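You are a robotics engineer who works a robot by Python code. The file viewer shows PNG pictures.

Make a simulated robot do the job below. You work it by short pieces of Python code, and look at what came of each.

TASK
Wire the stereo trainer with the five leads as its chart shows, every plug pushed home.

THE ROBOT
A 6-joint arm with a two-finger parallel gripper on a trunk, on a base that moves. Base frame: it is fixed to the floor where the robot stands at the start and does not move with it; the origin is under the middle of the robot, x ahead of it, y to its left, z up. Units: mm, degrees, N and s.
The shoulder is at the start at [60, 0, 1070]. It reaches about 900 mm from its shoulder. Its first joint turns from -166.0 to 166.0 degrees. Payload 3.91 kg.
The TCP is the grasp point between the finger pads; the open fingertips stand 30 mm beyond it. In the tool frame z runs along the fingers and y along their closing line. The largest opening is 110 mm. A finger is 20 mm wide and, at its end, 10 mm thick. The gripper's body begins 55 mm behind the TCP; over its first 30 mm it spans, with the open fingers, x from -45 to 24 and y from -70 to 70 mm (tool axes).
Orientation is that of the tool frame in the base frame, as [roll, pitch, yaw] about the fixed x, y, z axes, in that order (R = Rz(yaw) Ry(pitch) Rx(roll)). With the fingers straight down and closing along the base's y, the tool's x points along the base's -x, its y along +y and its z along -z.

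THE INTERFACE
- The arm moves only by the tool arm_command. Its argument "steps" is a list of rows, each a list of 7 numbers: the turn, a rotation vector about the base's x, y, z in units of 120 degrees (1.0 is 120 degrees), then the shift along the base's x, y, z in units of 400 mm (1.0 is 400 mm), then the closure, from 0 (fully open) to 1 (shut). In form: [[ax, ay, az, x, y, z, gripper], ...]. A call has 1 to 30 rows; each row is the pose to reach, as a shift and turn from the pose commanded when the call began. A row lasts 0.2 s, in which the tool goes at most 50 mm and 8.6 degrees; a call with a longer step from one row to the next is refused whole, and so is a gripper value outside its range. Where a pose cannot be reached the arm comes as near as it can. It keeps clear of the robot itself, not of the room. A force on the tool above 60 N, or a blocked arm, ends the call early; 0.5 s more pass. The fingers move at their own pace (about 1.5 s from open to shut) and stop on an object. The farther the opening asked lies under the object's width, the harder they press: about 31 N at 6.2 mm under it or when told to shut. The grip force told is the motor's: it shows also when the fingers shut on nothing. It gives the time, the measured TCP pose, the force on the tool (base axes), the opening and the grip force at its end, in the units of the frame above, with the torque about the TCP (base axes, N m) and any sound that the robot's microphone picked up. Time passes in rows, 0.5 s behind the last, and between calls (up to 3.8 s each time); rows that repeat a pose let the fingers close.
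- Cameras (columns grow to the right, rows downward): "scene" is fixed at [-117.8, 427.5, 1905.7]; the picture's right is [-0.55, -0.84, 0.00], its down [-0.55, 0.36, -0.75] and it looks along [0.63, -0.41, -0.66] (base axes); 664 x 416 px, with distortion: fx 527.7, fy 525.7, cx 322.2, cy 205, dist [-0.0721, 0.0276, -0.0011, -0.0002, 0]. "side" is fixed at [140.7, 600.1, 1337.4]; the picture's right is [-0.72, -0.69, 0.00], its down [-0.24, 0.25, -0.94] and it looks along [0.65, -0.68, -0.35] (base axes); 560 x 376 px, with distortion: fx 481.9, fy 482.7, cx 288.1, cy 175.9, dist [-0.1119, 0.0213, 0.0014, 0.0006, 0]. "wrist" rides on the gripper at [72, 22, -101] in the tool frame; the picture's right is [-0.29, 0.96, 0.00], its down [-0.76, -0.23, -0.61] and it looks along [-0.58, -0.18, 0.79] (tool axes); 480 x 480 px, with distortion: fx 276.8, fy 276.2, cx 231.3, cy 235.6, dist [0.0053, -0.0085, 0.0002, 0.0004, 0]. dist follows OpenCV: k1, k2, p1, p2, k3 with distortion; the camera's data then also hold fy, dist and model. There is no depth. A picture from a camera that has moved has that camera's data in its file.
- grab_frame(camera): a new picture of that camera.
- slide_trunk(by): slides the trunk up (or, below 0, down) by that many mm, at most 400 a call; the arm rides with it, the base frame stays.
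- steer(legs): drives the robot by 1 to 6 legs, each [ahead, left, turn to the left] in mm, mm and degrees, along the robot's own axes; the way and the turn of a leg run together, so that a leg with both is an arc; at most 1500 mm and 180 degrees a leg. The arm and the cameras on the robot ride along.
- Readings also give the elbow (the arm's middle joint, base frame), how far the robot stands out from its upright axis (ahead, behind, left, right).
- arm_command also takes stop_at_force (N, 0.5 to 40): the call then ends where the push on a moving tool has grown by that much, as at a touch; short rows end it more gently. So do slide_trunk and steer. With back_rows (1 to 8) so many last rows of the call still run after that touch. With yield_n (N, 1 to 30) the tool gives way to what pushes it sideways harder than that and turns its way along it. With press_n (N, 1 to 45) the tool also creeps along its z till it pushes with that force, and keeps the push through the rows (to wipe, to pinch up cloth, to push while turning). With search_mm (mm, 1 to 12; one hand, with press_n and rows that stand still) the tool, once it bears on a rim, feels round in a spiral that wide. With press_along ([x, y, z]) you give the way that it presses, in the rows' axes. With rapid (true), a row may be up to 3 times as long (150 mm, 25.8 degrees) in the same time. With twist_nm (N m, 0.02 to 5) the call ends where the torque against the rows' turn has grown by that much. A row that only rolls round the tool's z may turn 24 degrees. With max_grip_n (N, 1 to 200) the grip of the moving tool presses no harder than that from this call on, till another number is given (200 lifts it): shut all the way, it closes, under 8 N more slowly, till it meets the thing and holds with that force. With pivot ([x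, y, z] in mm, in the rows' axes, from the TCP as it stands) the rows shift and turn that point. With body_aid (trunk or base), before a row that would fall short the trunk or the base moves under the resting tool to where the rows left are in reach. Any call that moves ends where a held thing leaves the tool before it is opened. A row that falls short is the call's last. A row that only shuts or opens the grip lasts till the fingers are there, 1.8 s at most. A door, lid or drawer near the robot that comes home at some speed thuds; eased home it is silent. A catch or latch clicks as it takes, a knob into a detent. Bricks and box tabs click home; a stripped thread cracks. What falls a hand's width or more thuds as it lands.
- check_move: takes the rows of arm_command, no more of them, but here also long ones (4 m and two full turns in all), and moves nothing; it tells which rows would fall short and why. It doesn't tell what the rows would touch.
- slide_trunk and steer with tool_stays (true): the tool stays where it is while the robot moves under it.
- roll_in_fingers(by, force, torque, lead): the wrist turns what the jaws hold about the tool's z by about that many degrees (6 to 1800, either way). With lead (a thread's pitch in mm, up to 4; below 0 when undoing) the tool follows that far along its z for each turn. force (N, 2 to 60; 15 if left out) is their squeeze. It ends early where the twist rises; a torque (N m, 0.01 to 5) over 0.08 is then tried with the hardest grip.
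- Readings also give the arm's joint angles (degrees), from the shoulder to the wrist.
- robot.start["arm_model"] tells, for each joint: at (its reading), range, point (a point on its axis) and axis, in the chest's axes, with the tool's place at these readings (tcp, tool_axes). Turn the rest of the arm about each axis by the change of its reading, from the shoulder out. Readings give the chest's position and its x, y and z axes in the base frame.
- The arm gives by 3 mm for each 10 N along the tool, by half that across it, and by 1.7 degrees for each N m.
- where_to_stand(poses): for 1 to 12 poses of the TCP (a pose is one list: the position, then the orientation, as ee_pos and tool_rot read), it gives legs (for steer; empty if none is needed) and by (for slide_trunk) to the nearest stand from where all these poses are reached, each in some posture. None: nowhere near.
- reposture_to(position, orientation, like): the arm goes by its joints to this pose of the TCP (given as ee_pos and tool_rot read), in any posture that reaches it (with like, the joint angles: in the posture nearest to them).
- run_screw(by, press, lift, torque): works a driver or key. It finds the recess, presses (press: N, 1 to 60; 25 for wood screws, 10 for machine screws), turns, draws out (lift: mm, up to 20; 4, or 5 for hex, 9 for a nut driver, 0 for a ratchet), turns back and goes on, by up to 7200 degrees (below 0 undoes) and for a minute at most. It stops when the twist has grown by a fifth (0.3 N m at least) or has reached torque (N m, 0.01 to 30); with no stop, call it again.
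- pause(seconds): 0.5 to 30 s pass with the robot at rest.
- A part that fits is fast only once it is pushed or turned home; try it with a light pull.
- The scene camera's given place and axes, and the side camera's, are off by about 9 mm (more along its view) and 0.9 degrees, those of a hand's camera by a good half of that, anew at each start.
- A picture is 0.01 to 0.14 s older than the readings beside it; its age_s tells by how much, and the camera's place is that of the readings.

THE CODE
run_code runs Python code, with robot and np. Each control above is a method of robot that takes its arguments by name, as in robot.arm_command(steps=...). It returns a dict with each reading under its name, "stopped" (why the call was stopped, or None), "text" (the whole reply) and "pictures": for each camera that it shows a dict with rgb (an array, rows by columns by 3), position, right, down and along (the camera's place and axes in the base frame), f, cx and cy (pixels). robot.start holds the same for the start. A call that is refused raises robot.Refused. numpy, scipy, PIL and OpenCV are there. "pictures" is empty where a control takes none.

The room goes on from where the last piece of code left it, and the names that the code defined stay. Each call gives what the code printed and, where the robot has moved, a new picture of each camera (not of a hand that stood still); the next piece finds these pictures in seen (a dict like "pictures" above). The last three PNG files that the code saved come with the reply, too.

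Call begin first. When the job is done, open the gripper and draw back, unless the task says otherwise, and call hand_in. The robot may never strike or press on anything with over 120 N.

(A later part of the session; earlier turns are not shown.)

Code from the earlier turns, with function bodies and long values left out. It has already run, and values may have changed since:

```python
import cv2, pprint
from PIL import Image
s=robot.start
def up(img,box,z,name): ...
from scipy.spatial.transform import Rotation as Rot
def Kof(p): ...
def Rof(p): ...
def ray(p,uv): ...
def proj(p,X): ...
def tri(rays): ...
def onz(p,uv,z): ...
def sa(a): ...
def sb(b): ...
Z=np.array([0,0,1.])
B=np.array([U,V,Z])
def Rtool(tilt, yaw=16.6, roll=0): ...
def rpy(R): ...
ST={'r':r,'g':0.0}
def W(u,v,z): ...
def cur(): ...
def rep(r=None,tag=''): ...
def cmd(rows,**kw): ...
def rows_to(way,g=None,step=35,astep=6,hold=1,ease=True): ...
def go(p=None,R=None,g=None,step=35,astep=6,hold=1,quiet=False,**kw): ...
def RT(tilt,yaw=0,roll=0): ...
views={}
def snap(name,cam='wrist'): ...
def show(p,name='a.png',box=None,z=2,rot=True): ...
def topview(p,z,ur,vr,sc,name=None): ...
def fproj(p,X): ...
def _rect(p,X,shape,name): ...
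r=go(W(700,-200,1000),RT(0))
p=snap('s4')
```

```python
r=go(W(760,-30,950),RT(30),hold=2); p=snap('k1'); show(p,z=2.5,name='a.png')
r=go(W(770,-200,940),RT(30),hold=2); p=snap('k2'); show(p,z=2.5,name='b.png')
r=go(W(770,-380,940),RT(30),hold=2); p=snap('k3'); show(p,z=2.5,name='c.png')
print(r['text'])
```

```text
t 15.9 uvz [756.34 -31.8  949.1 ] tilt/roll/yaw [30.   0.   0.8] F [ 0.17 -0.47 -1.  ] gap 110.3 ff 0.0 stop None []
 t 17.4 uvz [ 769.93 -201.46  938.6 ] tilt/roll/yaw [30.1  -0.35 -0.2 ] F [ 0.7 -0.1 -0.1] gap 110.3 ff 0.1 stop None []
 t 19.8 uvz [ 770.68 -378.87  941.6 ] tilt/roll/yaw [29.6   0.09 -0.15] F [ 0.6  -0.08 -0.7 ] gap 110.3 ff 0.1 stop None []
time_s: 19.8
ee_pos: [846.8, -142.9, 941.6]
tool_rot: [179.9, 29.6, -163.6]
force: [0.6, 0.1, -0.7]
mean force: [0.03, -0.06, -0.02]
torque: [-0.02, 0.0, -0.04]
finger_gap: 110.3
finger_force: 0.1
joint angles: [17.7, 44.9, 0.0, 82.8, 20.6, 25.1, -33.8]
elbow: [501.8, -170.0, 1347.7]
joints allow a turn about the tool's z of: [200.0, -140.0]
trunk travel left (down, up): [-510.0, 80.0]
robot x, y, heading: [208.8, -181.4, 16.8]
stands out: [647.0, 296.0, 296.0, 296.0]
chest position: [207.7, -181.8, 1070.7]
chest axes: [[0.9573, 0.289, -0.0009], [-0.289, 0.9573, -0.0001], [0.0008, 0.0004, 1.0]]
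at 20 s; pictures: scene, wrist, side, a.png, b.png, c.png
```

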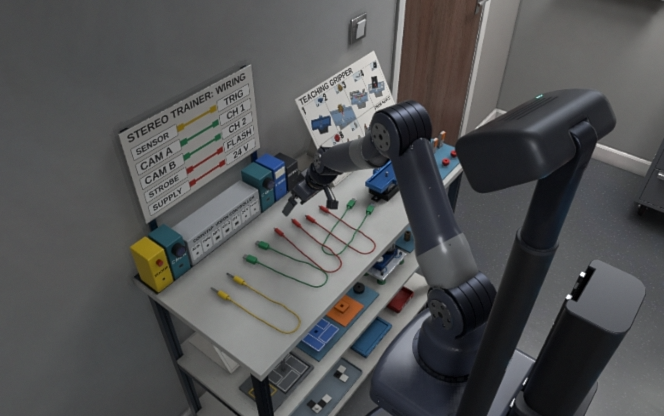

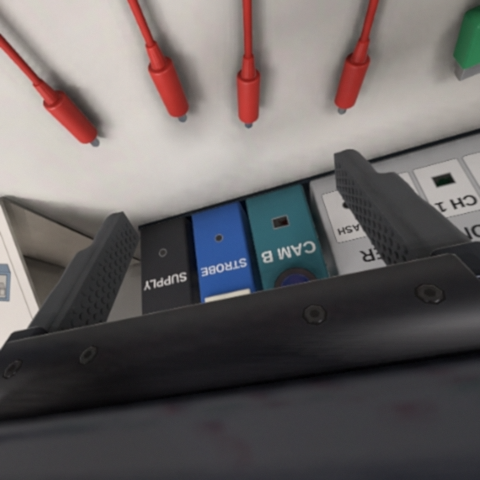

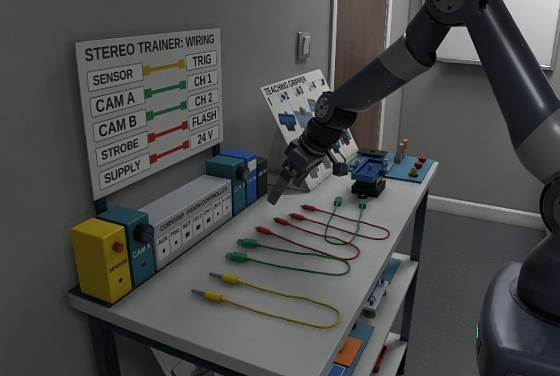

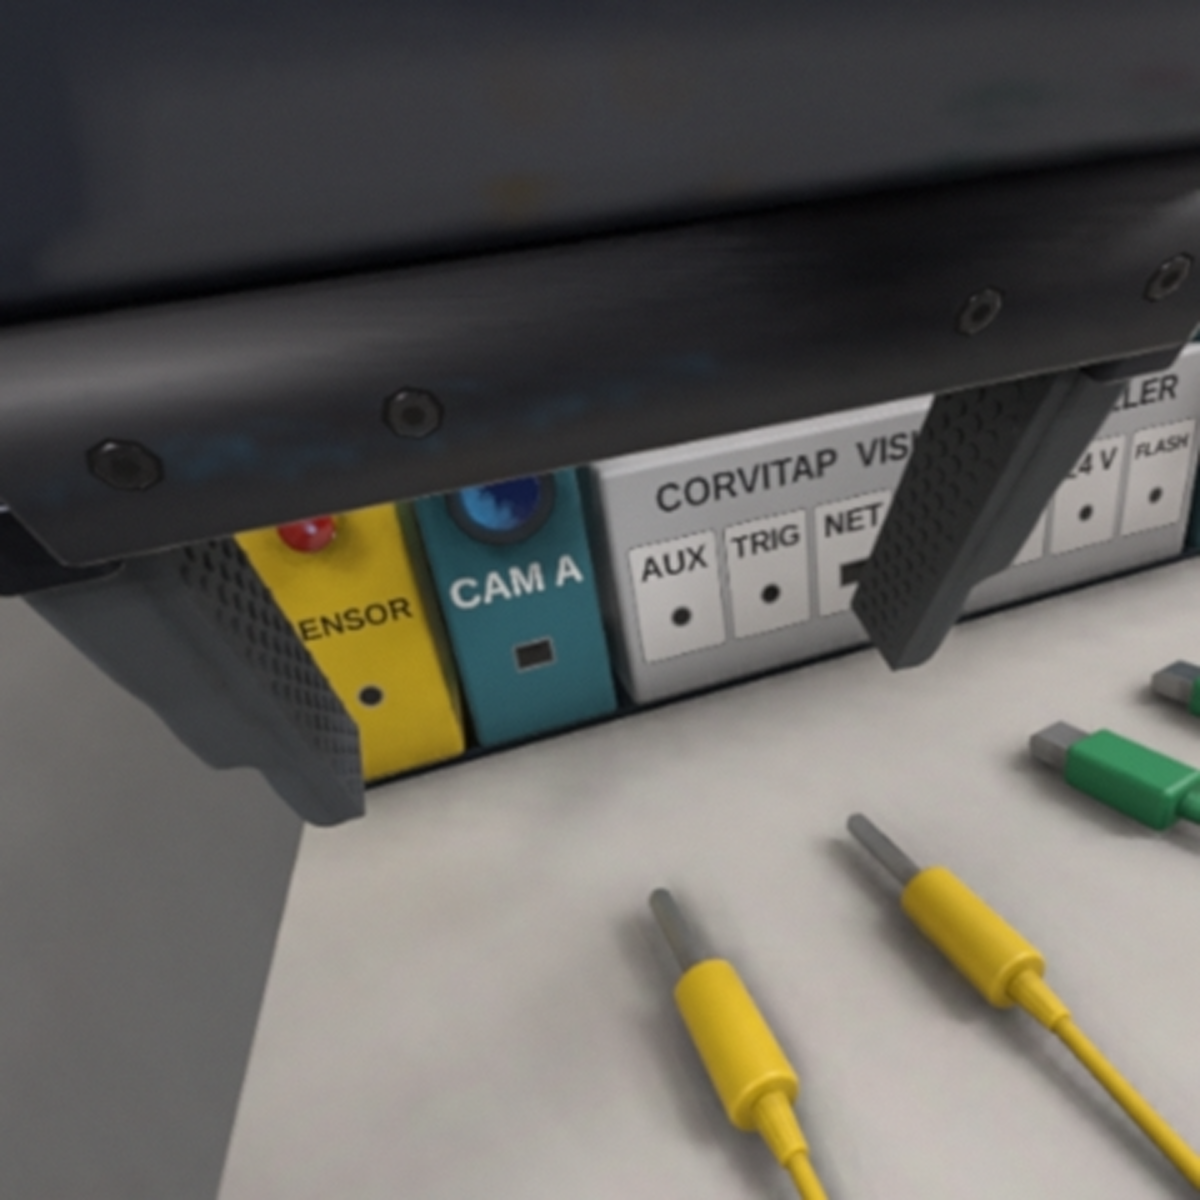

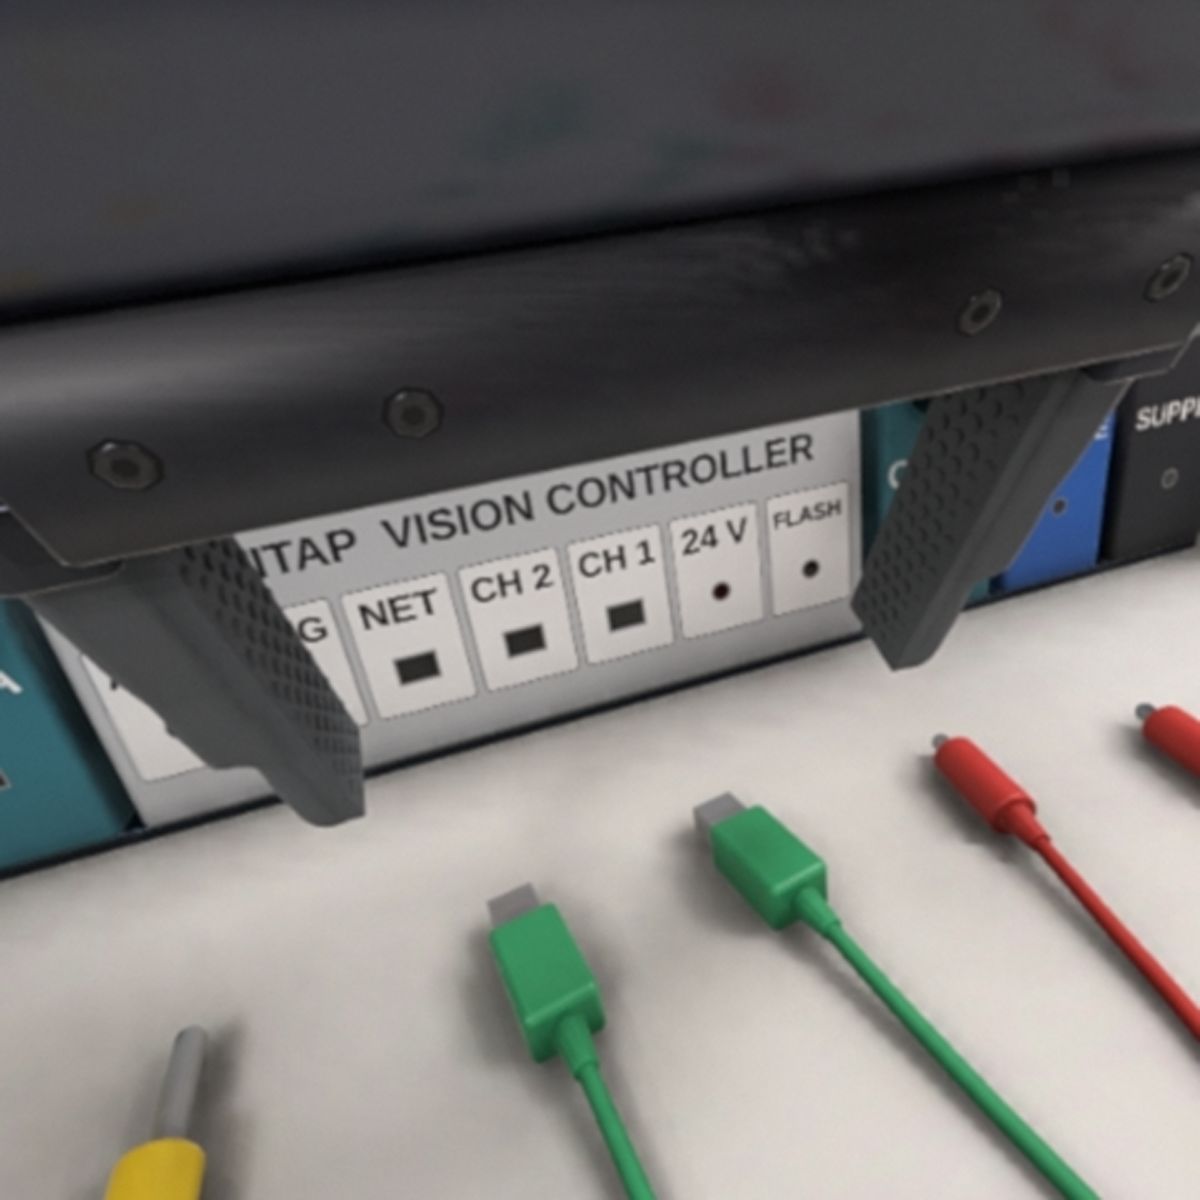

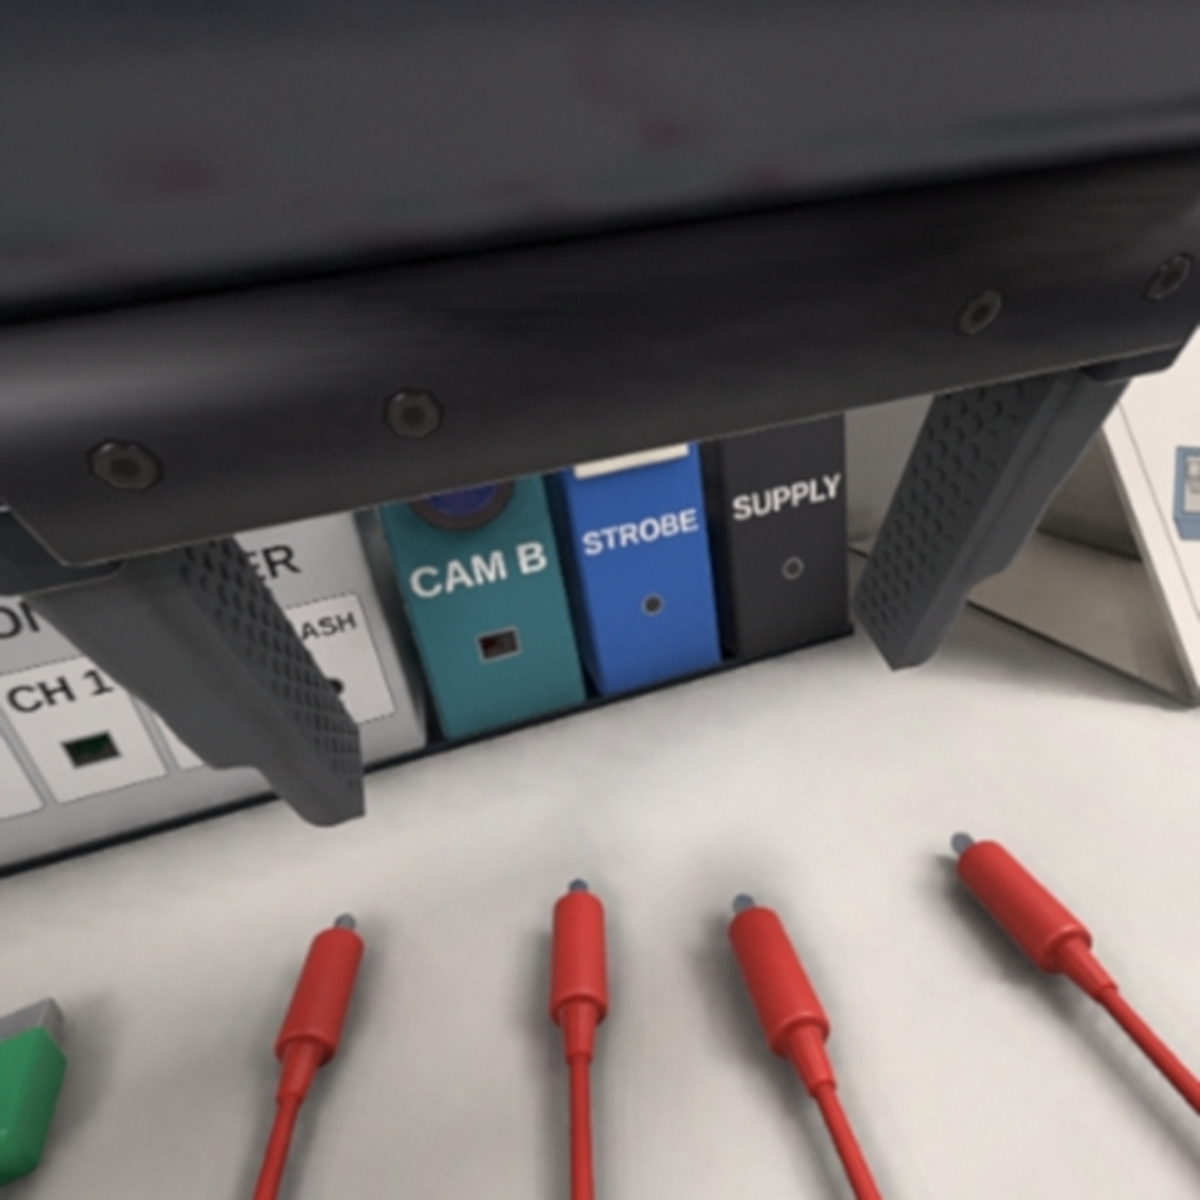

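```python
r=go(W(750,-250,970),RT(25))
r=robot.slide_trunk(by=-140,tool_stays=True); ST['r']=r; print(r['text'])
L=[((770,-190,945),(30,20,0)),((770,-230,945),(30,-20,0)),((770,-210,950),(30,0,20)),((770,-210,950),(30,0,-20)),((760,-210,930),(45,0,0)),((790,-210,935),(15,0,0)),
((700,-210,960),(30,0,0)),((810,-120,925),(30,0,0)),((810,-10,925),(30,0,0)),((810,-280,925),(30,0,0)),((810,-410,925),(30,0,0))]
for i,(pp,o) in enumerate(L):
    r=go(W(*pp),RT(*o),hold=2); p=snap('c%d'%i); print('   ',r['joint angles'])
    if r['stopped']: break
show(views['c7'],z=2.5,name='a.png');show(views['c9'],z=2.5,name='b.png')
```

```text
t 21.2 uvz [ 746.22 -250.21  968.6 ] tilt/roll/yaw [25.3   0.18 -0.31] F [-0.72  0.74  0.4 ] gap 110.3 ff 0.1 stop None []
time_s: 23.9
ee_pos: [788.7, -24.6, 968.7]
tool_rot: [179.8, 25.3, -163.8]
force: [-0.1, 0.5, -0.7]
torque: [0.0, -0.02, 0.01]
finger_gap: 110.3
finger_force: 0.0
joint angles: [2.3, 26.9, 0.0, 78.2, 1.3, 49.6, -2.4]
elbow: [397.5, -129.6, 1270.3]
trunk travel left (down, up): [-370.0, 220.0]
robot x, y, heading: [208.8, -181.4, 16.8]
stands out: [625.0, 296.0, 296.0, 296.0]
chest position: [207.5, -181.5, 932.7]
chest axes: [[0.9573, 0.289, -0.0008], [-0.289, 0.9573, -0.0004], [0.0006, 0.0006, 1.0]]
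 t 25.3 uvz [ 770.66 -189.57  943.6 ] tilt/roll/yaw [30.   -0.17 19.9 ] F [-0.03 -0.1   0.6 ] gap 110.3 ff 0.0 stop None []
    [-0.9, 30.5, 0.0, 78.8, 13.6, 42.8, -26.6]
 t 27.1 uvz [ 770.8  -230.41  946.5 ] tilt/roll/yaw [ 29.9    0.26 -19.45] F [-0.56  0.58 -0.5 ] gap 110.3 ff 0.1 stop None []
    [-4.1, 30.5, 0.0, 78.3, -16.3, 44.5, 32.8]
 t 28.6 uvz [ 766.7 -210.2  950.4] tilt/roll/yaw [30.23 19.69 -0.29] F [ 0.15  0.16 -0.4 ] gap 110.3 ff 0.1 stop None []
    [4.8, 29.7, 0.0, 80.9, 29.0, 42.6, -15.8]
 t 31.3 uvz [ 771.33 -211.47  947.6 ] tilt/roll/yaw [ 29.82 -19.77   0.03] F [ 0.74  0.72 -0.1 ] gap 110.3 ff 0.1 stop None []
    [-9.9, 31.3, 0.0, 78.7, -31.4, 46.2, 22.1]
 t 33.0 uvz [ 760.26 -210.47  929.7 ] tilt/roll/yaw [45.2  0.  -0. ] F [ 0.96 -0.29 -0.2 ] gap 110.3 ff 0.0 stop None []
    [-3.1, 26.3, 0.0, 94.4, -9.7, 14.3, 11.8]
 t 34.9 uvz [ 788.5  -208.14  935.9 ] tilt/roll/yaw [14.8  -0.19  0.05] F [-0.19  0.06  0.5 ] gap 110.3 ff 0.1 stop None []
    [-2.5, 39.2, 0.0, 62.7, -0.9, 63.3, 2.8]
 t 36.3 uvz [ 699.81 -209.87  959.1 ] tilt/roll/yaw [30.   0.   0.1] F [-0.38  0.11  0.5 ] gap 110.3 ff 0.0 stop None []
    [-3.1, 18.7, 0.0, 92.3, -2.5, 39.1, 4.8]
 t 37.9 uvz [ 811.65 -121.02  924.6 ] tilt/roll/yaw [29.9   0.17 -0.  ] F [-0.54 -0.78 -0.3 ] gap 110.3 ff 0.0 stop None []
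    [-12.4, 38.7, 0.0, 69.3, -9.0, 43.1, 17.6]
 t 39.7 uvz [809.38 -10.68 927.2 ] tilt/roll/yaw [29.9   0.26  0.05] F [-0.53  0.68  0.5 ] gap 110.3 ff 0.1 stop None []
    [-23.6, 43.5, 0.0, 60.7, -15.3, 49.0, 31.2]
 t 42.8 uvz [ 809.74 -278.65  925.1 ] tilt/roll/yaw [30.2  -0.17  0.1 ] F [-0.1   0.03 -0.5 ] gap 110.3 ff 0.0 stop None []
    [5.4, 36.9, 0.0, 72.3, 3.8, 40.7, -7.5]
 t 44.1 uvz [ 808.37 -409.61  924.8 ] tilt/roll/yaw [30.2 -0.  -0.3] F [-0.02  0.63  0.5 ] gap 110.3 ff 0.0 stop None []
    [19.6, 40.9, 0.0, 65.6, 13.3, 45.5, -26.1]
at 44 s; pictures: scene, wrist, side, a.png, b.png
```

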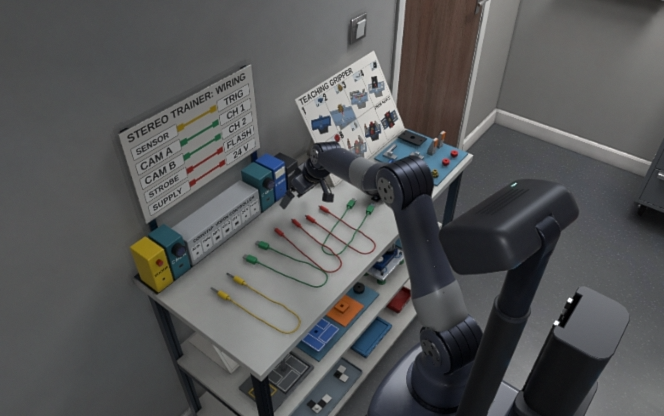

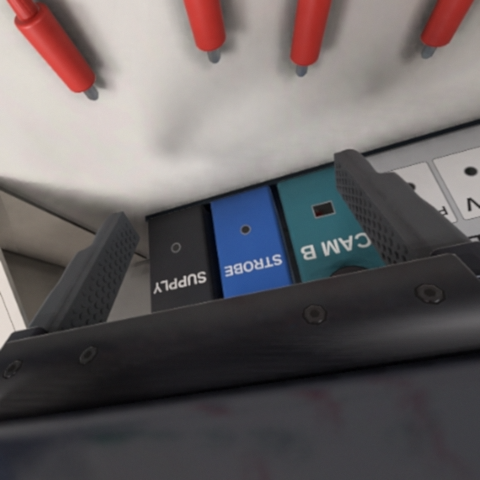

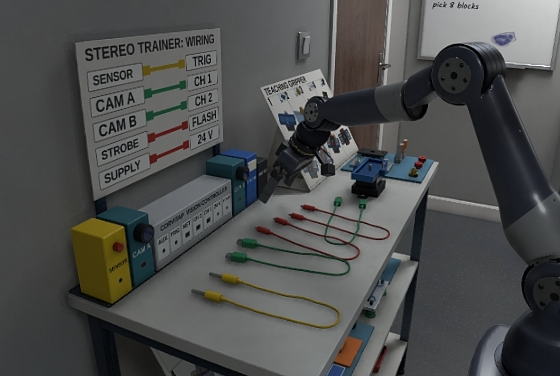

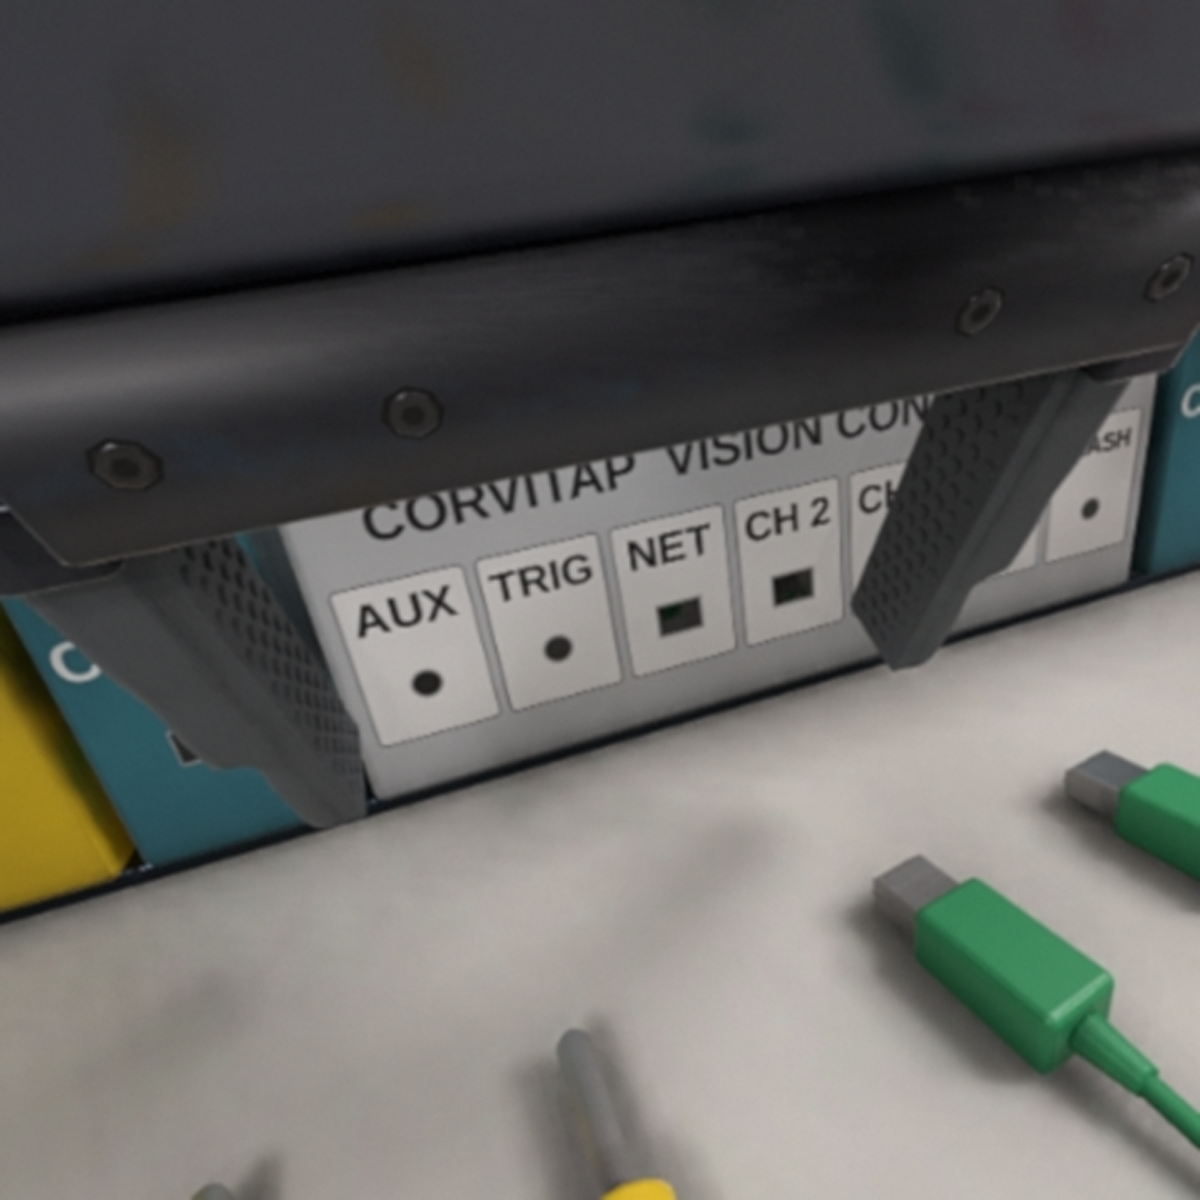

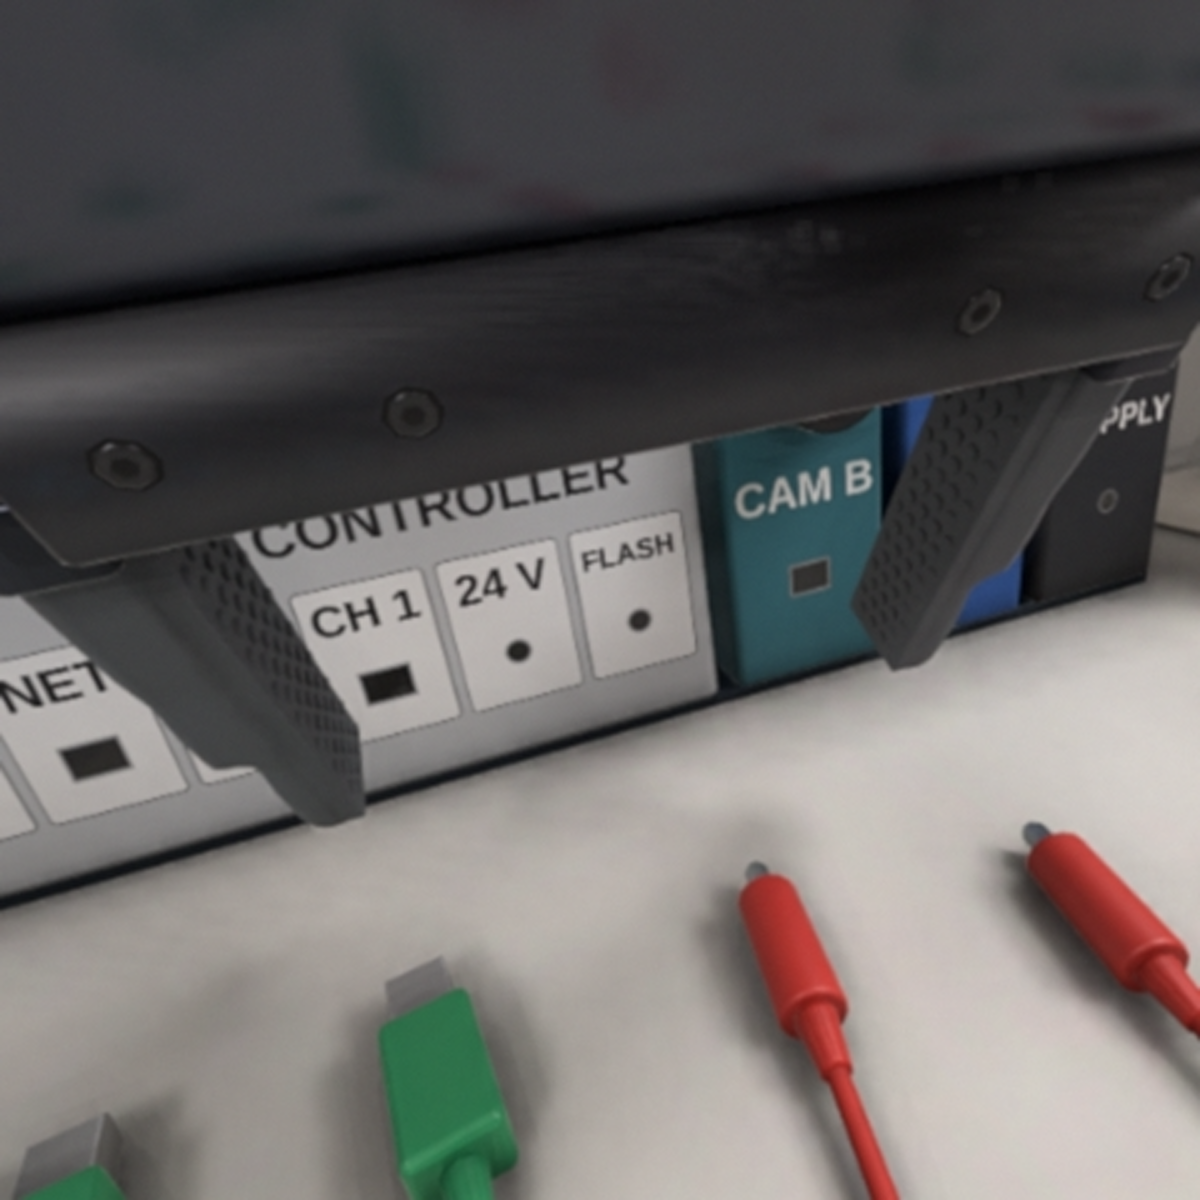

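```python
def panelview(p,u,vr,zr,sc,name=None):
    zs=np.arange(zr[1],zr[0],-1/sc);vs=np.arange(vr[1],vr[0],-1/sc)
    zz,vv=np.meshgrid(zs,vs,indexing='ij')
    X=np.stack([np.full_like(vv,u),vv,zz],-1).reshape(-1,3)@B
    return _rect(p,X,vv.shape,name)
def px(X,Y,z=2.5): return (479-((X+.5)/z-.5),479-((Y+.5)/z-.5))
obs0={'SENSOR':{'k1':(370,695)},'AUX':{'k1':(681,616),'c7':(427,683)},'TRIG':{'k1':(770,593),'c7':(558,648)},'FLASH':{'k1':(1155,495),'k2':(811,568),'c7':(1090,509),'c9':(639,620)},
'24V':{'k1':(1086,513),'k2':(721,591),'c9':(518,651)},'SUPPLY':{'k2':(1169,478),'k3':(793,568),'c9':(1107,501),'s1':(698,487)},'STROBE':{'k2':(1059,507),'k3':(652,605),'s1':(588,512)},'CH1':{'k2':(625,615),'k3':(91,749),'c9':(389,684)}}
for k,d in obs0.items():
    if len(d)>1:
        X,e=tri([ray(views[n],px(*q)) for n,q in d.items()]); print(k,B@X,e)
names=['s1','k1','k2','k3']+['c%d'%i for i in range(11)]
ims=[panelview(views[n],880,(-490,70),(865,905),2.4) for n in names]
Image.fromarray(np.vstack(ims)).save('a.png')
for n in names[:5]:
    p=views[n]; print(p['tR'].T@(p['position']-p['tp']), (Rof(p)@p['tR']).ravel())
```

```text
AUX [876.57 -77.28 890.82] [0.16, 0.16]
TRIG [ 877.77 -114.69  890.94] [0.16, 0.16]
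FLASH [ 879.61 -298.52  892.66] [0.13, 0.52, 0.24, 0.77]
24V [ 879.24 -262.02  892.26] [0.29, 0.67, 0.84]
SUPPLY [ 887.53 -473.23  891.57] [0.88, 0.67, 0.49, 0.9]
STROBE [ 886.2  -415.4   890.94] [0.83, 0.65, 1.12]
CH1 [ 882.57 -225.36  890.31] [0.58, 0.13, 0.72]
[  71.74   21.52 -101.12] [-0.29  0.96  0.   -0.76 -0.23 -0.61 -0.58 -0.18  0.79]
[  70.39   21.54 -101.84] [-0.29  0.96  0.   -0.76 -0.23 -0.61 -0.58 -0.18  0.8 ]
[  71.18   22.16 -102.22] [-0.29  0.96 -0.   -0.76 -0.23 -0.61 -0.58 -0.18  0.79]
[  72.61   21.53 -101.48] [-0.29  0.96 -0.   -0.76 -0.23 -0.61 -0.58 -0.18  0.79]
[  72.26   22.22 -103.46] [-0.29  0.96 -0.   -0.76 -0.23 -0.61 -0.58 -0.18  0.79]
at 44 s; pictures: a.png
```

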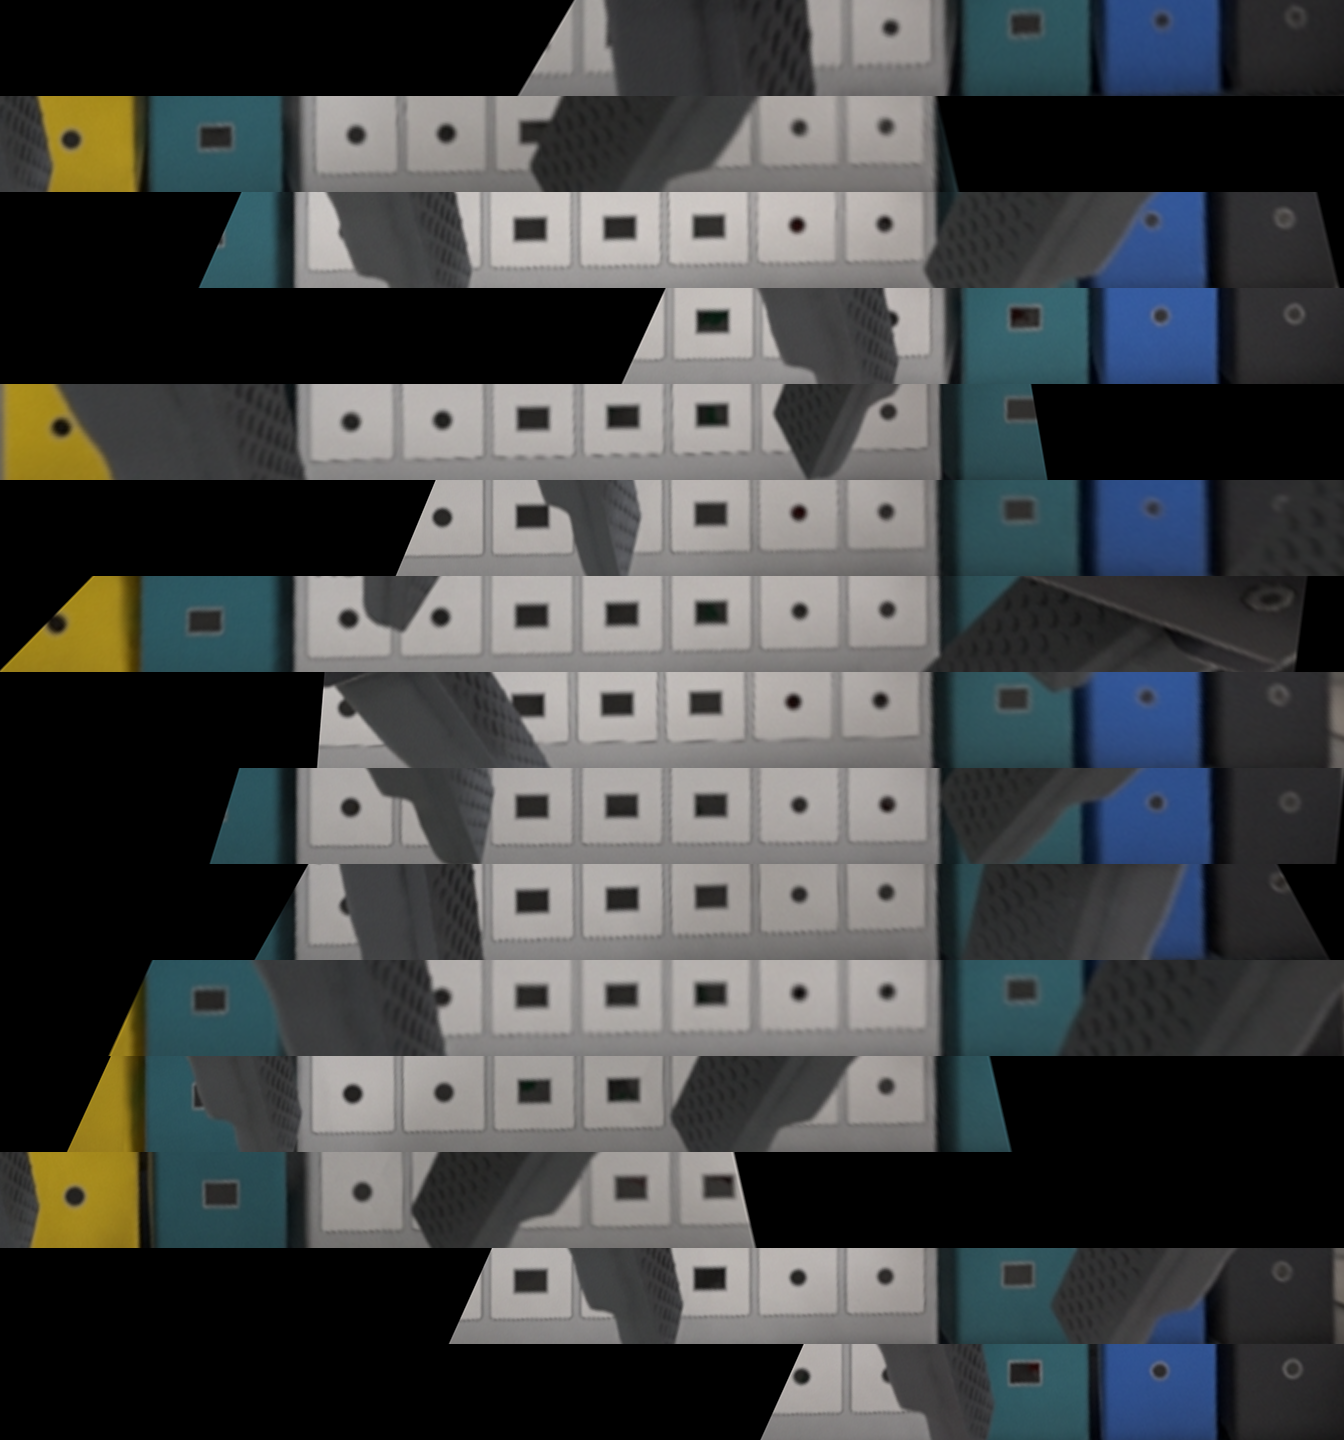

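```python
SN=['SENSOR','CAMA','AUX','TRIG','NET','CH2','CH1','24V','FLASH','CAMB','STROBE','SUPPLY']
man={'s1':{'FLASH':(891,28),'CAMB':(1026,24),'STROBE':(1162,20),'SUPPLY':(1296,17)},
'k1':{'SENSOR':(71,139),'CAMA':(216,137),'AUX':(356,134),'TRIG':(446,133),'24V':(799,127),'FLASH':(886,126)},
'k2':{'NET':(530,229),'CH2':(620,228),'CH1':(709,226),'24V':(797,225),'FLASH':(884,224),'SUPPLY':(1284,218)},
'k3':{'CH1':(713,321),'CAMB':(1025,317),'STROBE':(1161,315),'SUPPLY':(1294,314)},
'c0':{'AUX':(351,422),'TRIG':(442,420),'NET':(533,418),'CH2':(623,416),'CH1':(712,415),'FLASH':(888,411)},
'c1':{'TRIG':(442,517),'CH1':(711,514),'24V':(798,513),'FLASH':(886,512),'CAMB':(1019,510),'STROBE':(1153,508)},
'c2':{'CAMA':(205,621),'AUX':(348,619),'NET':(532,615),'CH2':(622,614),'CH1':(711,612),'24V':(799,611),'FLASH':(887,610)},
'c3':{'CH2':(617,704),'CH1':(706,703),'24V':(793,702),'FLASH':(880,700),'CAMB':(1013,699),'STROBE':(1146,697),'SUPPLY':(1278,695)},
'c4':{'AUX':(350,807),'NET':(532,806),'CH2':(622,806),'CH1':(711,805),'24V':(799,804),'FLASH':(887,804),'STROBE':(1157,802),'SUPPLY':(1289,802)},
'c5':{'NET':(532,901),'CH2':(622,899),'CH1':(711,897),'24V':(799,894),'FLASH':(886,892)},
'c6':{'CAMA':(210,1000),'NET':(532,996),'CH2':(621,995),'CH1':(711,994),'24V':(799,993),'FLASH':(887,992),'CAMB':(1022,990)},
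'c7':{'AUX':(353,1094),'TRIG':(444,1093),'NET':(534,1091),'CH2':(623,1089),'FLASH':(886,1086)},
'c8':{'SENSOR':(75,1196),'CAMA':(221,1194),'AUX':(362,1191),'CH2':(631,1188)},
'c9':{'NET':(530,1281),'CH1':(710,1278),'24V':(798,1277),'FLASH':(885,1276),'CAMB':(1018,1274),'SUPPLY':(1283,1272)},
'c10':{'24V':(801,1376),'CAMB':(1025,1373),'STROBE':(1160,1371),'SUPPLY':(1292,1369)}}
def symcentre(p,u,v,z,rect):
    # centre of point symmetry of the patch round (v,z) on plane u
    sc=8;h=12
    im=panelview(p,u,(v-h,v+h),(z-h,z+h),sc).astype(np.float32)
    n=h*sc; a,b=(int(8*sc),int(6.3*sc)) if rect else (int(5.3*sc),int(5.3*sc))
    g=im
    if rect:
        gg=im.mean(2); 
    best=[]
    E=np.zeros((21,21))
    for i,dy in enumerate(range(-10,11)):
        for j,dx in enumerate(range(-10,11)):
            t=g[n+dy-b:n+dy+b+1,n+dx-a:n+dx+a+1]; D=((t-t[::-1,::-1])**2).sum(2)
            if rect: D[b-int(3*sc):b+int(3*sc),a-int(5*sc):a+int(5*sc)]=0
            E[i,j]=D.mean()
    i,j=np.unravel_index(E.argmin(),E.shape)
    fi=fj=0
    if 0<i<20: fi=.5*(E[i-1,j]-E[i+1,j])/(E[i-1,j]-2*E[i,j]+E[i+1,j])
    if 0<j<20: fj=.5*(E[i,j-1]-E[i,j+1])/(E[i,j-1]-2*E[i,j]+E[i,j+1])
    return v-(j+fj-10)/sc, z-(i+fi-10)/sc
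RECT={'CAMA','NET','CH2','CH1','CAMB'}
OBS=[]
for i,n in enumerate(names):
    for k,(x,y) in man[n].items():
        v=70-x/2.4;z=905-(y-96*i)/2.4
        v2,z2=symcentre(views[n],880,v,z,k in RECT)
        if max(abs(v2-v),abs(z2-z))>.8: print(n,k,v2-v,z2-z)
        OBS.append((n,k,fproj(views[n],W(880,v2,z2)[None])[0]))
r=robot.grab_frame(camera='wrist'); print(r['text']); print(r.keys())
p=r['pictures']['wrist']
r=robot.pause(seconds=0.5); print(r['text']); ST['r']=r
tp,tR=cur(); print(tR.T@(p['position']-tp),Rof(p)@tR)
p=s['pictures']['wrist'];tR=Rot.from_euler('xyz',s['tool_rot'],degrees=True).as_matrix()
CAMt=tR.T@(p['position']-np.array(s['ee_pos']));CAMR=Rof(p)@tR;print(CAMt,CAMR.round(4))
```

```text
taken
dict_keys(['stopped', 'text', 'taken', 'pictures'])
time_s: 44.6
ee_pos: [891.9, -161.9, 924.5]
tool_rot: [-179.9, 30.2, -163.7]
force: [-0.3, -0.1, 0.1]
mean force: [0.46, -0.08, 0.27]
torque: [-0.04, 0.02, 0.03]
finger_gap: 110.3
finger_force: 0.1
joint angles: [19.5, 40.9, 0.0, 65.6, 13.2, 45.4, -25.9]
elbow: [478.0, -173.1, 1228.3]
trunk travel left (down, up): [-370.0, 220.0]
robot x, y, heading: [208.8, -181.4, 16.8]
stands out: [687.0, 296.0, 296.0, 296.0]
chest position: [207.7, -181.8, 932.7]
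chest axes: [[0.9573, 0.289, -0.0009], [-0.289, 0.9573, 0.0], [0.0009, 0.0003, 1.0]]
[  70.16   21.96 -101.5 ] [[-0.29  0.96 -0.  ]
 [-0.76 -0.23 -0.61]
 [-0.58 -0.17  0.8 ]]
[  71.3   20.8 -102.3] [[-0.29  0.96 -0.  ]
 [-0.76 -0.23 -0.61]
 [-0.58 -0.18  0.79]]
at 45 s; pictures: scene, wrist, side
```

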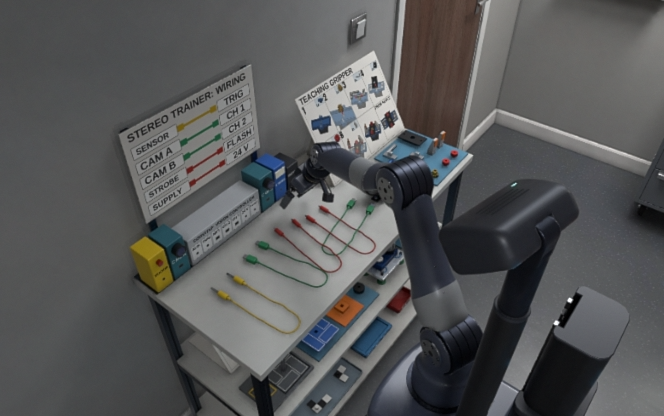

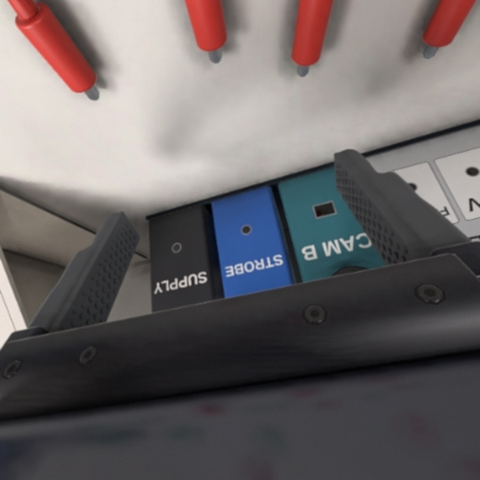

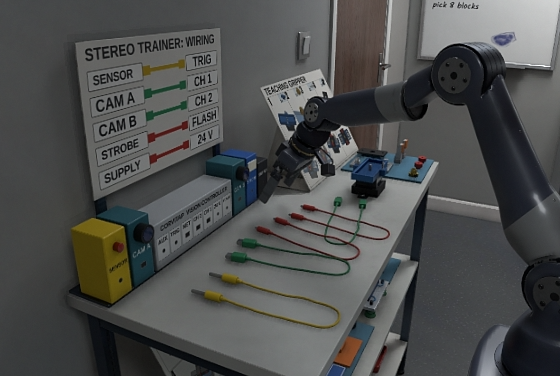

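```python
from scipy.optimize import least_squares
def corr(p,x):
    q=dict(p); R=Rof(p); q['position']=np.array(p['position'])+R.T@x[:3]
    R2=Rot.from_rotvec(np.radians(x[3:6])).as_matrix()@R
    q['right'],q['down'],q['along']=R2; return q
X0={k:W(880,v,890) for k,v in zip(SN,[40,-20,-77,-114,-151,-188,-225,-262,-299,-357,-415,-473])}
def res(x):
    Q={n:corr(views[n],x[:6]) for n in names}
    return np.concatenate([fproj(Q[n],x[6+3*SN.index(k):9+3*SN.index(k)][None])[0]-q for n,k,q in OBS]+[x[:3]/5*.3,x[3:6]/.5*.3])
x0=np.concatenate([np.zeros(6)]+[X0[k] for k in SN])
sol=least_squares(res,x0); print(sol.x[:6],np.sqrt(np.mean(sol.fun**2)))
for i,k in enumerate(SN): print(k,B@sol.x[6+3*i:9+3*i])
e=sol.fun[:-6].reshape(-1,2)
for n in names: print(n,np.array([e[i] for i,o in enumerate(OBS) if o[0]==n]).mean(0),np.array([e[i] for i,o in enumerate(OBS) if o[0]==n]).std(0))
D=np.array([views[n]['tR'].T@(views[n]['position']-views[n]['tp']) for n in views]);print(D.mean(0),D.std(0))
Rs=Rot.from_matrix([Rof(views[n])@views[n]['tR'] for n in views]);print(Rs.mean().as_matrix().round(4).tolist(),np.degrees((Rs*Rs.mean().inv()).as_rotvec()).std(0))
```

```text
[ 1.14 -3.84  2.32  0.17 -0.49  0.  ] 0.5047965111742868
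SENSOR [849.8   36.85 899.21]
CAMA [873.76 -16.97 888.49]
AUX [876.46 -74.29 888.01]
TRIG [ 879.96 -111.55  887.27]
NET [ 879.24 -148.3   887.96]
CH2 [ 879.15 -185.2   888.39]
CH1 [ 882.03 -222.42  887.85]
24V [ 883.25 -259.43  887.72]
FLASH [ 883.62 -296.29  888.32]
CAMB [ 885.87 -353.09  888.17]
STROBE [ 887.78 -411.18  887.81]
SUPPLY [ 889.94 -469.15  887.93]
s1 [-0.03 -0.21] [0.08 0.21]
k1 [-0.53 -0.05] [0.44 0.18]
k2 [-0.43  0.45] [0.32 0.23]
k3 [0.28 0.14] [0.11 0.1 ]
c0 [ 0.12 -0.25] [0.64 0.3 ]
c1 [ 0.57 -0.39] [0.15 0.14]
c2 [-0.53  0.14] [0.24 0.18]
c3 [-0.59 -0.22] [0.17 0.14]
c4 [0.49 0.77] [0.26 0.19]
c5 [0.95 0.49] [0.12 0.26]
c6 [-0.24 -0.11] [0.25 0.08]
c7 [ 0.14 -0.34] [0.29 0.18]
c8 [0.48 0.08] [0.35 0.09]
c9 [-0.31 -0.92] [0.16 0.3 ]
c10 [-0.19  0.46] [0.29 0.25]
[  71.4    21.25 -101.91] [0.72 0.99 0.75]
[[-0.2906, 0.9569, 0.0006], [-0.7599, -0.2304, -0.6078], [-0.5815, -0.177, 0.7941]] [0.09 0.08 0.08]
at 45 s; pictures: none, as the robot has not moved
```

```python
def sockets(x):
    a=np.radians(x[6]);Un=np.array([np.cos(a),np.sin(a),0]);Vn=np.array([-np.sin(a),np.cos(a),0])
    return {k:Un*x[7]+Vn*x[9+i]+Z*x[8] for i,k in enumerate(SN)}
def res(x):
    S=sockets(x); nz=x[21:].reshape(-1,6)
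    Q={n:corr(corr(views[n],nz[i]),x[:6]) for i,n in enumerate(names)}
    return np.concatenate([(fproj(Q[n],S[k][None])[0]-q)/.12 for n,k,q in OBS]+[x[:3]/4,x[3:6]/.5,(nz/np.array([.6,.6,.6,.08,.08,.08])).ravel()])
x0=np.concatenate([np.zeros(6),[18.6,873,888],np.array([40,-20,-77,-114,-151,-188,-225,-262,-299,-357,-415,-473])-30,np.zeros(6*len(names))])
sol=least_squares(res,x0); print(sol.x[:21],np.sqrt(np.mean(sol.fun[:2*len(OBS)]**2))*.12)
C=np.linalg.inv(sol.jac.T@sol.jac);print(np.sqrt(np.diag(C))[:21]); print(sol.x[21:].reshape(-1,6).std(0))
HE=sol.x[:6].copy()
CAMt=np.array([71.6,21.6,-101.5]);CAMR=Rs.mean().as_matrix()
def toolcam(he=None):
    q={k:views['k1'][k] for k in('f','fy','cx','cy','dist')};q['position']=CAMt;q['right'],q['down'],q['along']=CAMR
    return corr(q,HE if he is None else he)
print(toolcam()['position'])
def drawpts(p,groups,name,box=(0,0,480,480),z=2.5,rgb=None):
    im=cv2.resize((p['rgb'] if rgb is None else rgb)[box[1]:box[3],box[0]:box[2]],None,fx=z,fy=z,interpolation=cv2.INTER_CUBIC)
    for X,col,closed in groups:
        q=(fproj(p,np.atleast_2d(np.array(X,float)))-np.array(box[:2])+.5)*z-.5
        if closed is None:
            for a in q: cv2.drawMarker(im,(int(round(a[0])),int(round(a[1]))),col,cv2.MARKER_CROSS,9,1)
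        else: cv2.polylines(im,[np.round(q*16).astype(np.int32)],closed,col,1,cv2.LINE_AA,4)
    im=np.ascontiguousarray(im[::-1,::-1])
    if name: Image.fromarray(im).save(name)
    return im
fing=[([[10,sg*55.15,-40],[10,sg*55.15,30],[-10,sg*55.15,30],[-10,sg*55.15,-40]],(255,0,0),False) for sg in(1,-1)]+[([[10,sg*55.15,30],[10,sg*65.15,30],[10,sg*65.15,10]],(0,255,0),False) for sg in(1,-1)]
drawpts(toolcam(),fing,'a.png',(40,120,460,340),3.3,rgb=views['s1']['rgb']);
```

```text
[  -1.13   -2.3     2.32    0.25   -0.75    0.     18.65  873.32  889.54    8.47  -49.75 -106.92 -144.01 -181.03 -218.07 -255.12 -292.17 -329.22 -386.18
 -444.34 -502.32] 0.038045244535269314
[0.96 0.98 0.99 0.12 0.09 0.06 0.13 1.2  0.97 2.28 2.16 2.09 2.05 2.03 2.02 2.02 2.03 2.05 2.1  2.19 2.31]
[0.49 0.36 0.33 0.02 0.04 0.05]
[ 72.33  20.63 -98.26]
at 45 s; pictures: a.png
```

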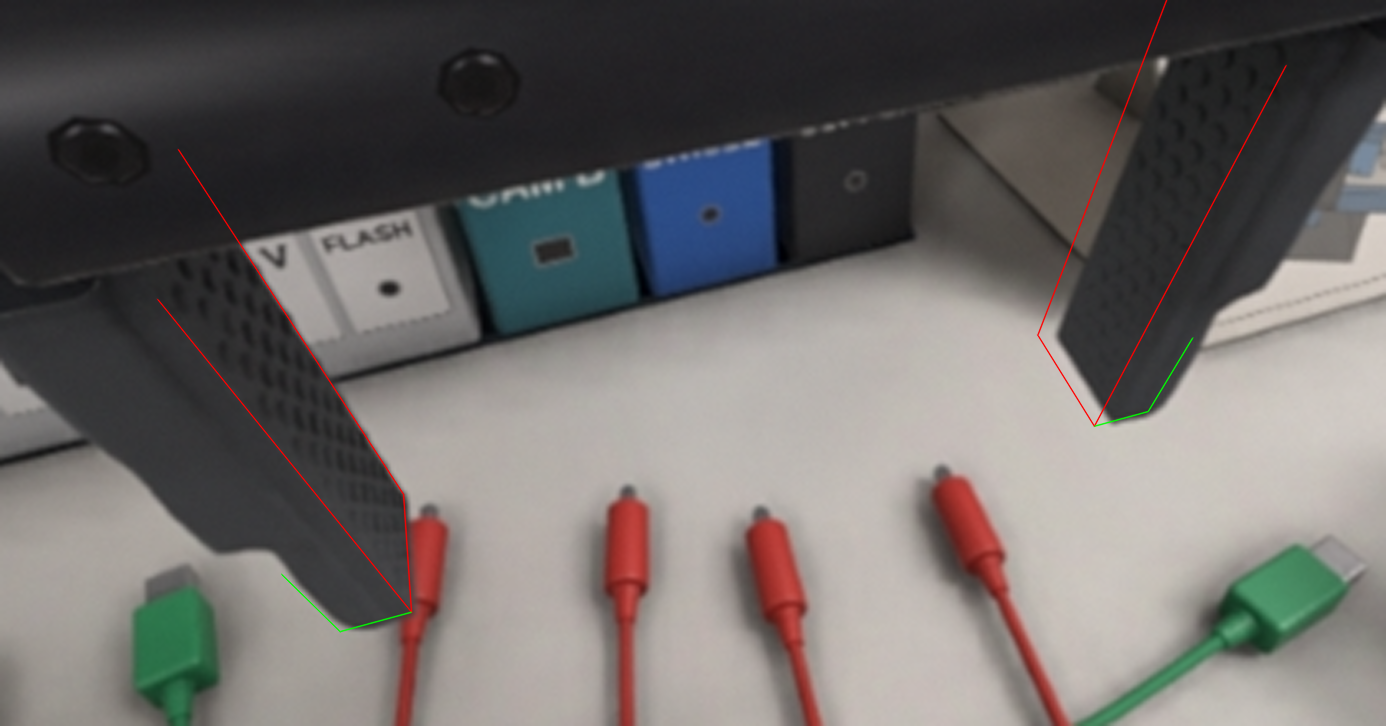

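```python
YAW=18.65
ang=np.radians(YAW)
U=np.array([np.cos(ang),np.sin(ang),0]);V=np.array([-np.sin(ang),np.cos(ang),0]);B=np.array([U,V,Z])
def RT(tilt,yaw=0,roll=0): return Rtool(tilt,YAW+yaw,roll)
SOCK=sockets(sol.x)
r=go(W(740,-130,960),RT(0),hold=2)
def grip(gap,n=1,**kw):
    g=float(np.clip(1-gap/110,0,1)); r=cmd([[0,0,0,0,0,0,g]]*n,**kw); return r
ims=[]
for gp in (110,80,50,25,10):
    r=grip(gp,3); p=snap('f%d'%gp); p['gap']=r['finger_gap']; print(gp,r['finger_gap'],B@p['position'],B@np.array(r['ee_pos']))
    fing=[([[10,sg*p['gap']/2,-40],[10,sg*p['gap']/2,30],[-10,sg*p['gap']/2,30],[-10,sg*p['gap']/2,-40]],(255,0,0),None) for sg in(1,-1)]
    ims.append(drawpts(toolcam(),fing,None,(100,135,380,235),5,rgb=p['rgb']))
Image.fromarray(np.vstack(ims[:3])).save('a.png');Image.fromarray(np.vstack(ims[3:])).save('b.png')
```

```text
t 47.3 uvz [ 741.81 -128.04  960.3 ] tilt/roll/yaw [-0.1   0.    0.35] F [-0.28  0.73 -0.3 ] gap 110.3 ff 0.1 stop None []
110 110.3 [ 670.35 -106.78 1062.5 ] [ 741.87 -128.17  960.2 ]
80 79.7 [ 670.89 -107.7  1061.8 ] [ 742.4  -128.77  960.3 ]
50 50.0 [ 671.27 -107.51 1061.7 ] [ 742.56 -128.62  960.  ]
25 25.0 [ 671.52 -107.38 1061.8 ] [ 742.78 -128.58  960.2 ]
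10 9.7 [ 670.67 -107.41 1061.6 ] [ 743.01 -128.55  960.3 ]
at 53 s; pictures: scene, wrist, side, a.png, b.png
```

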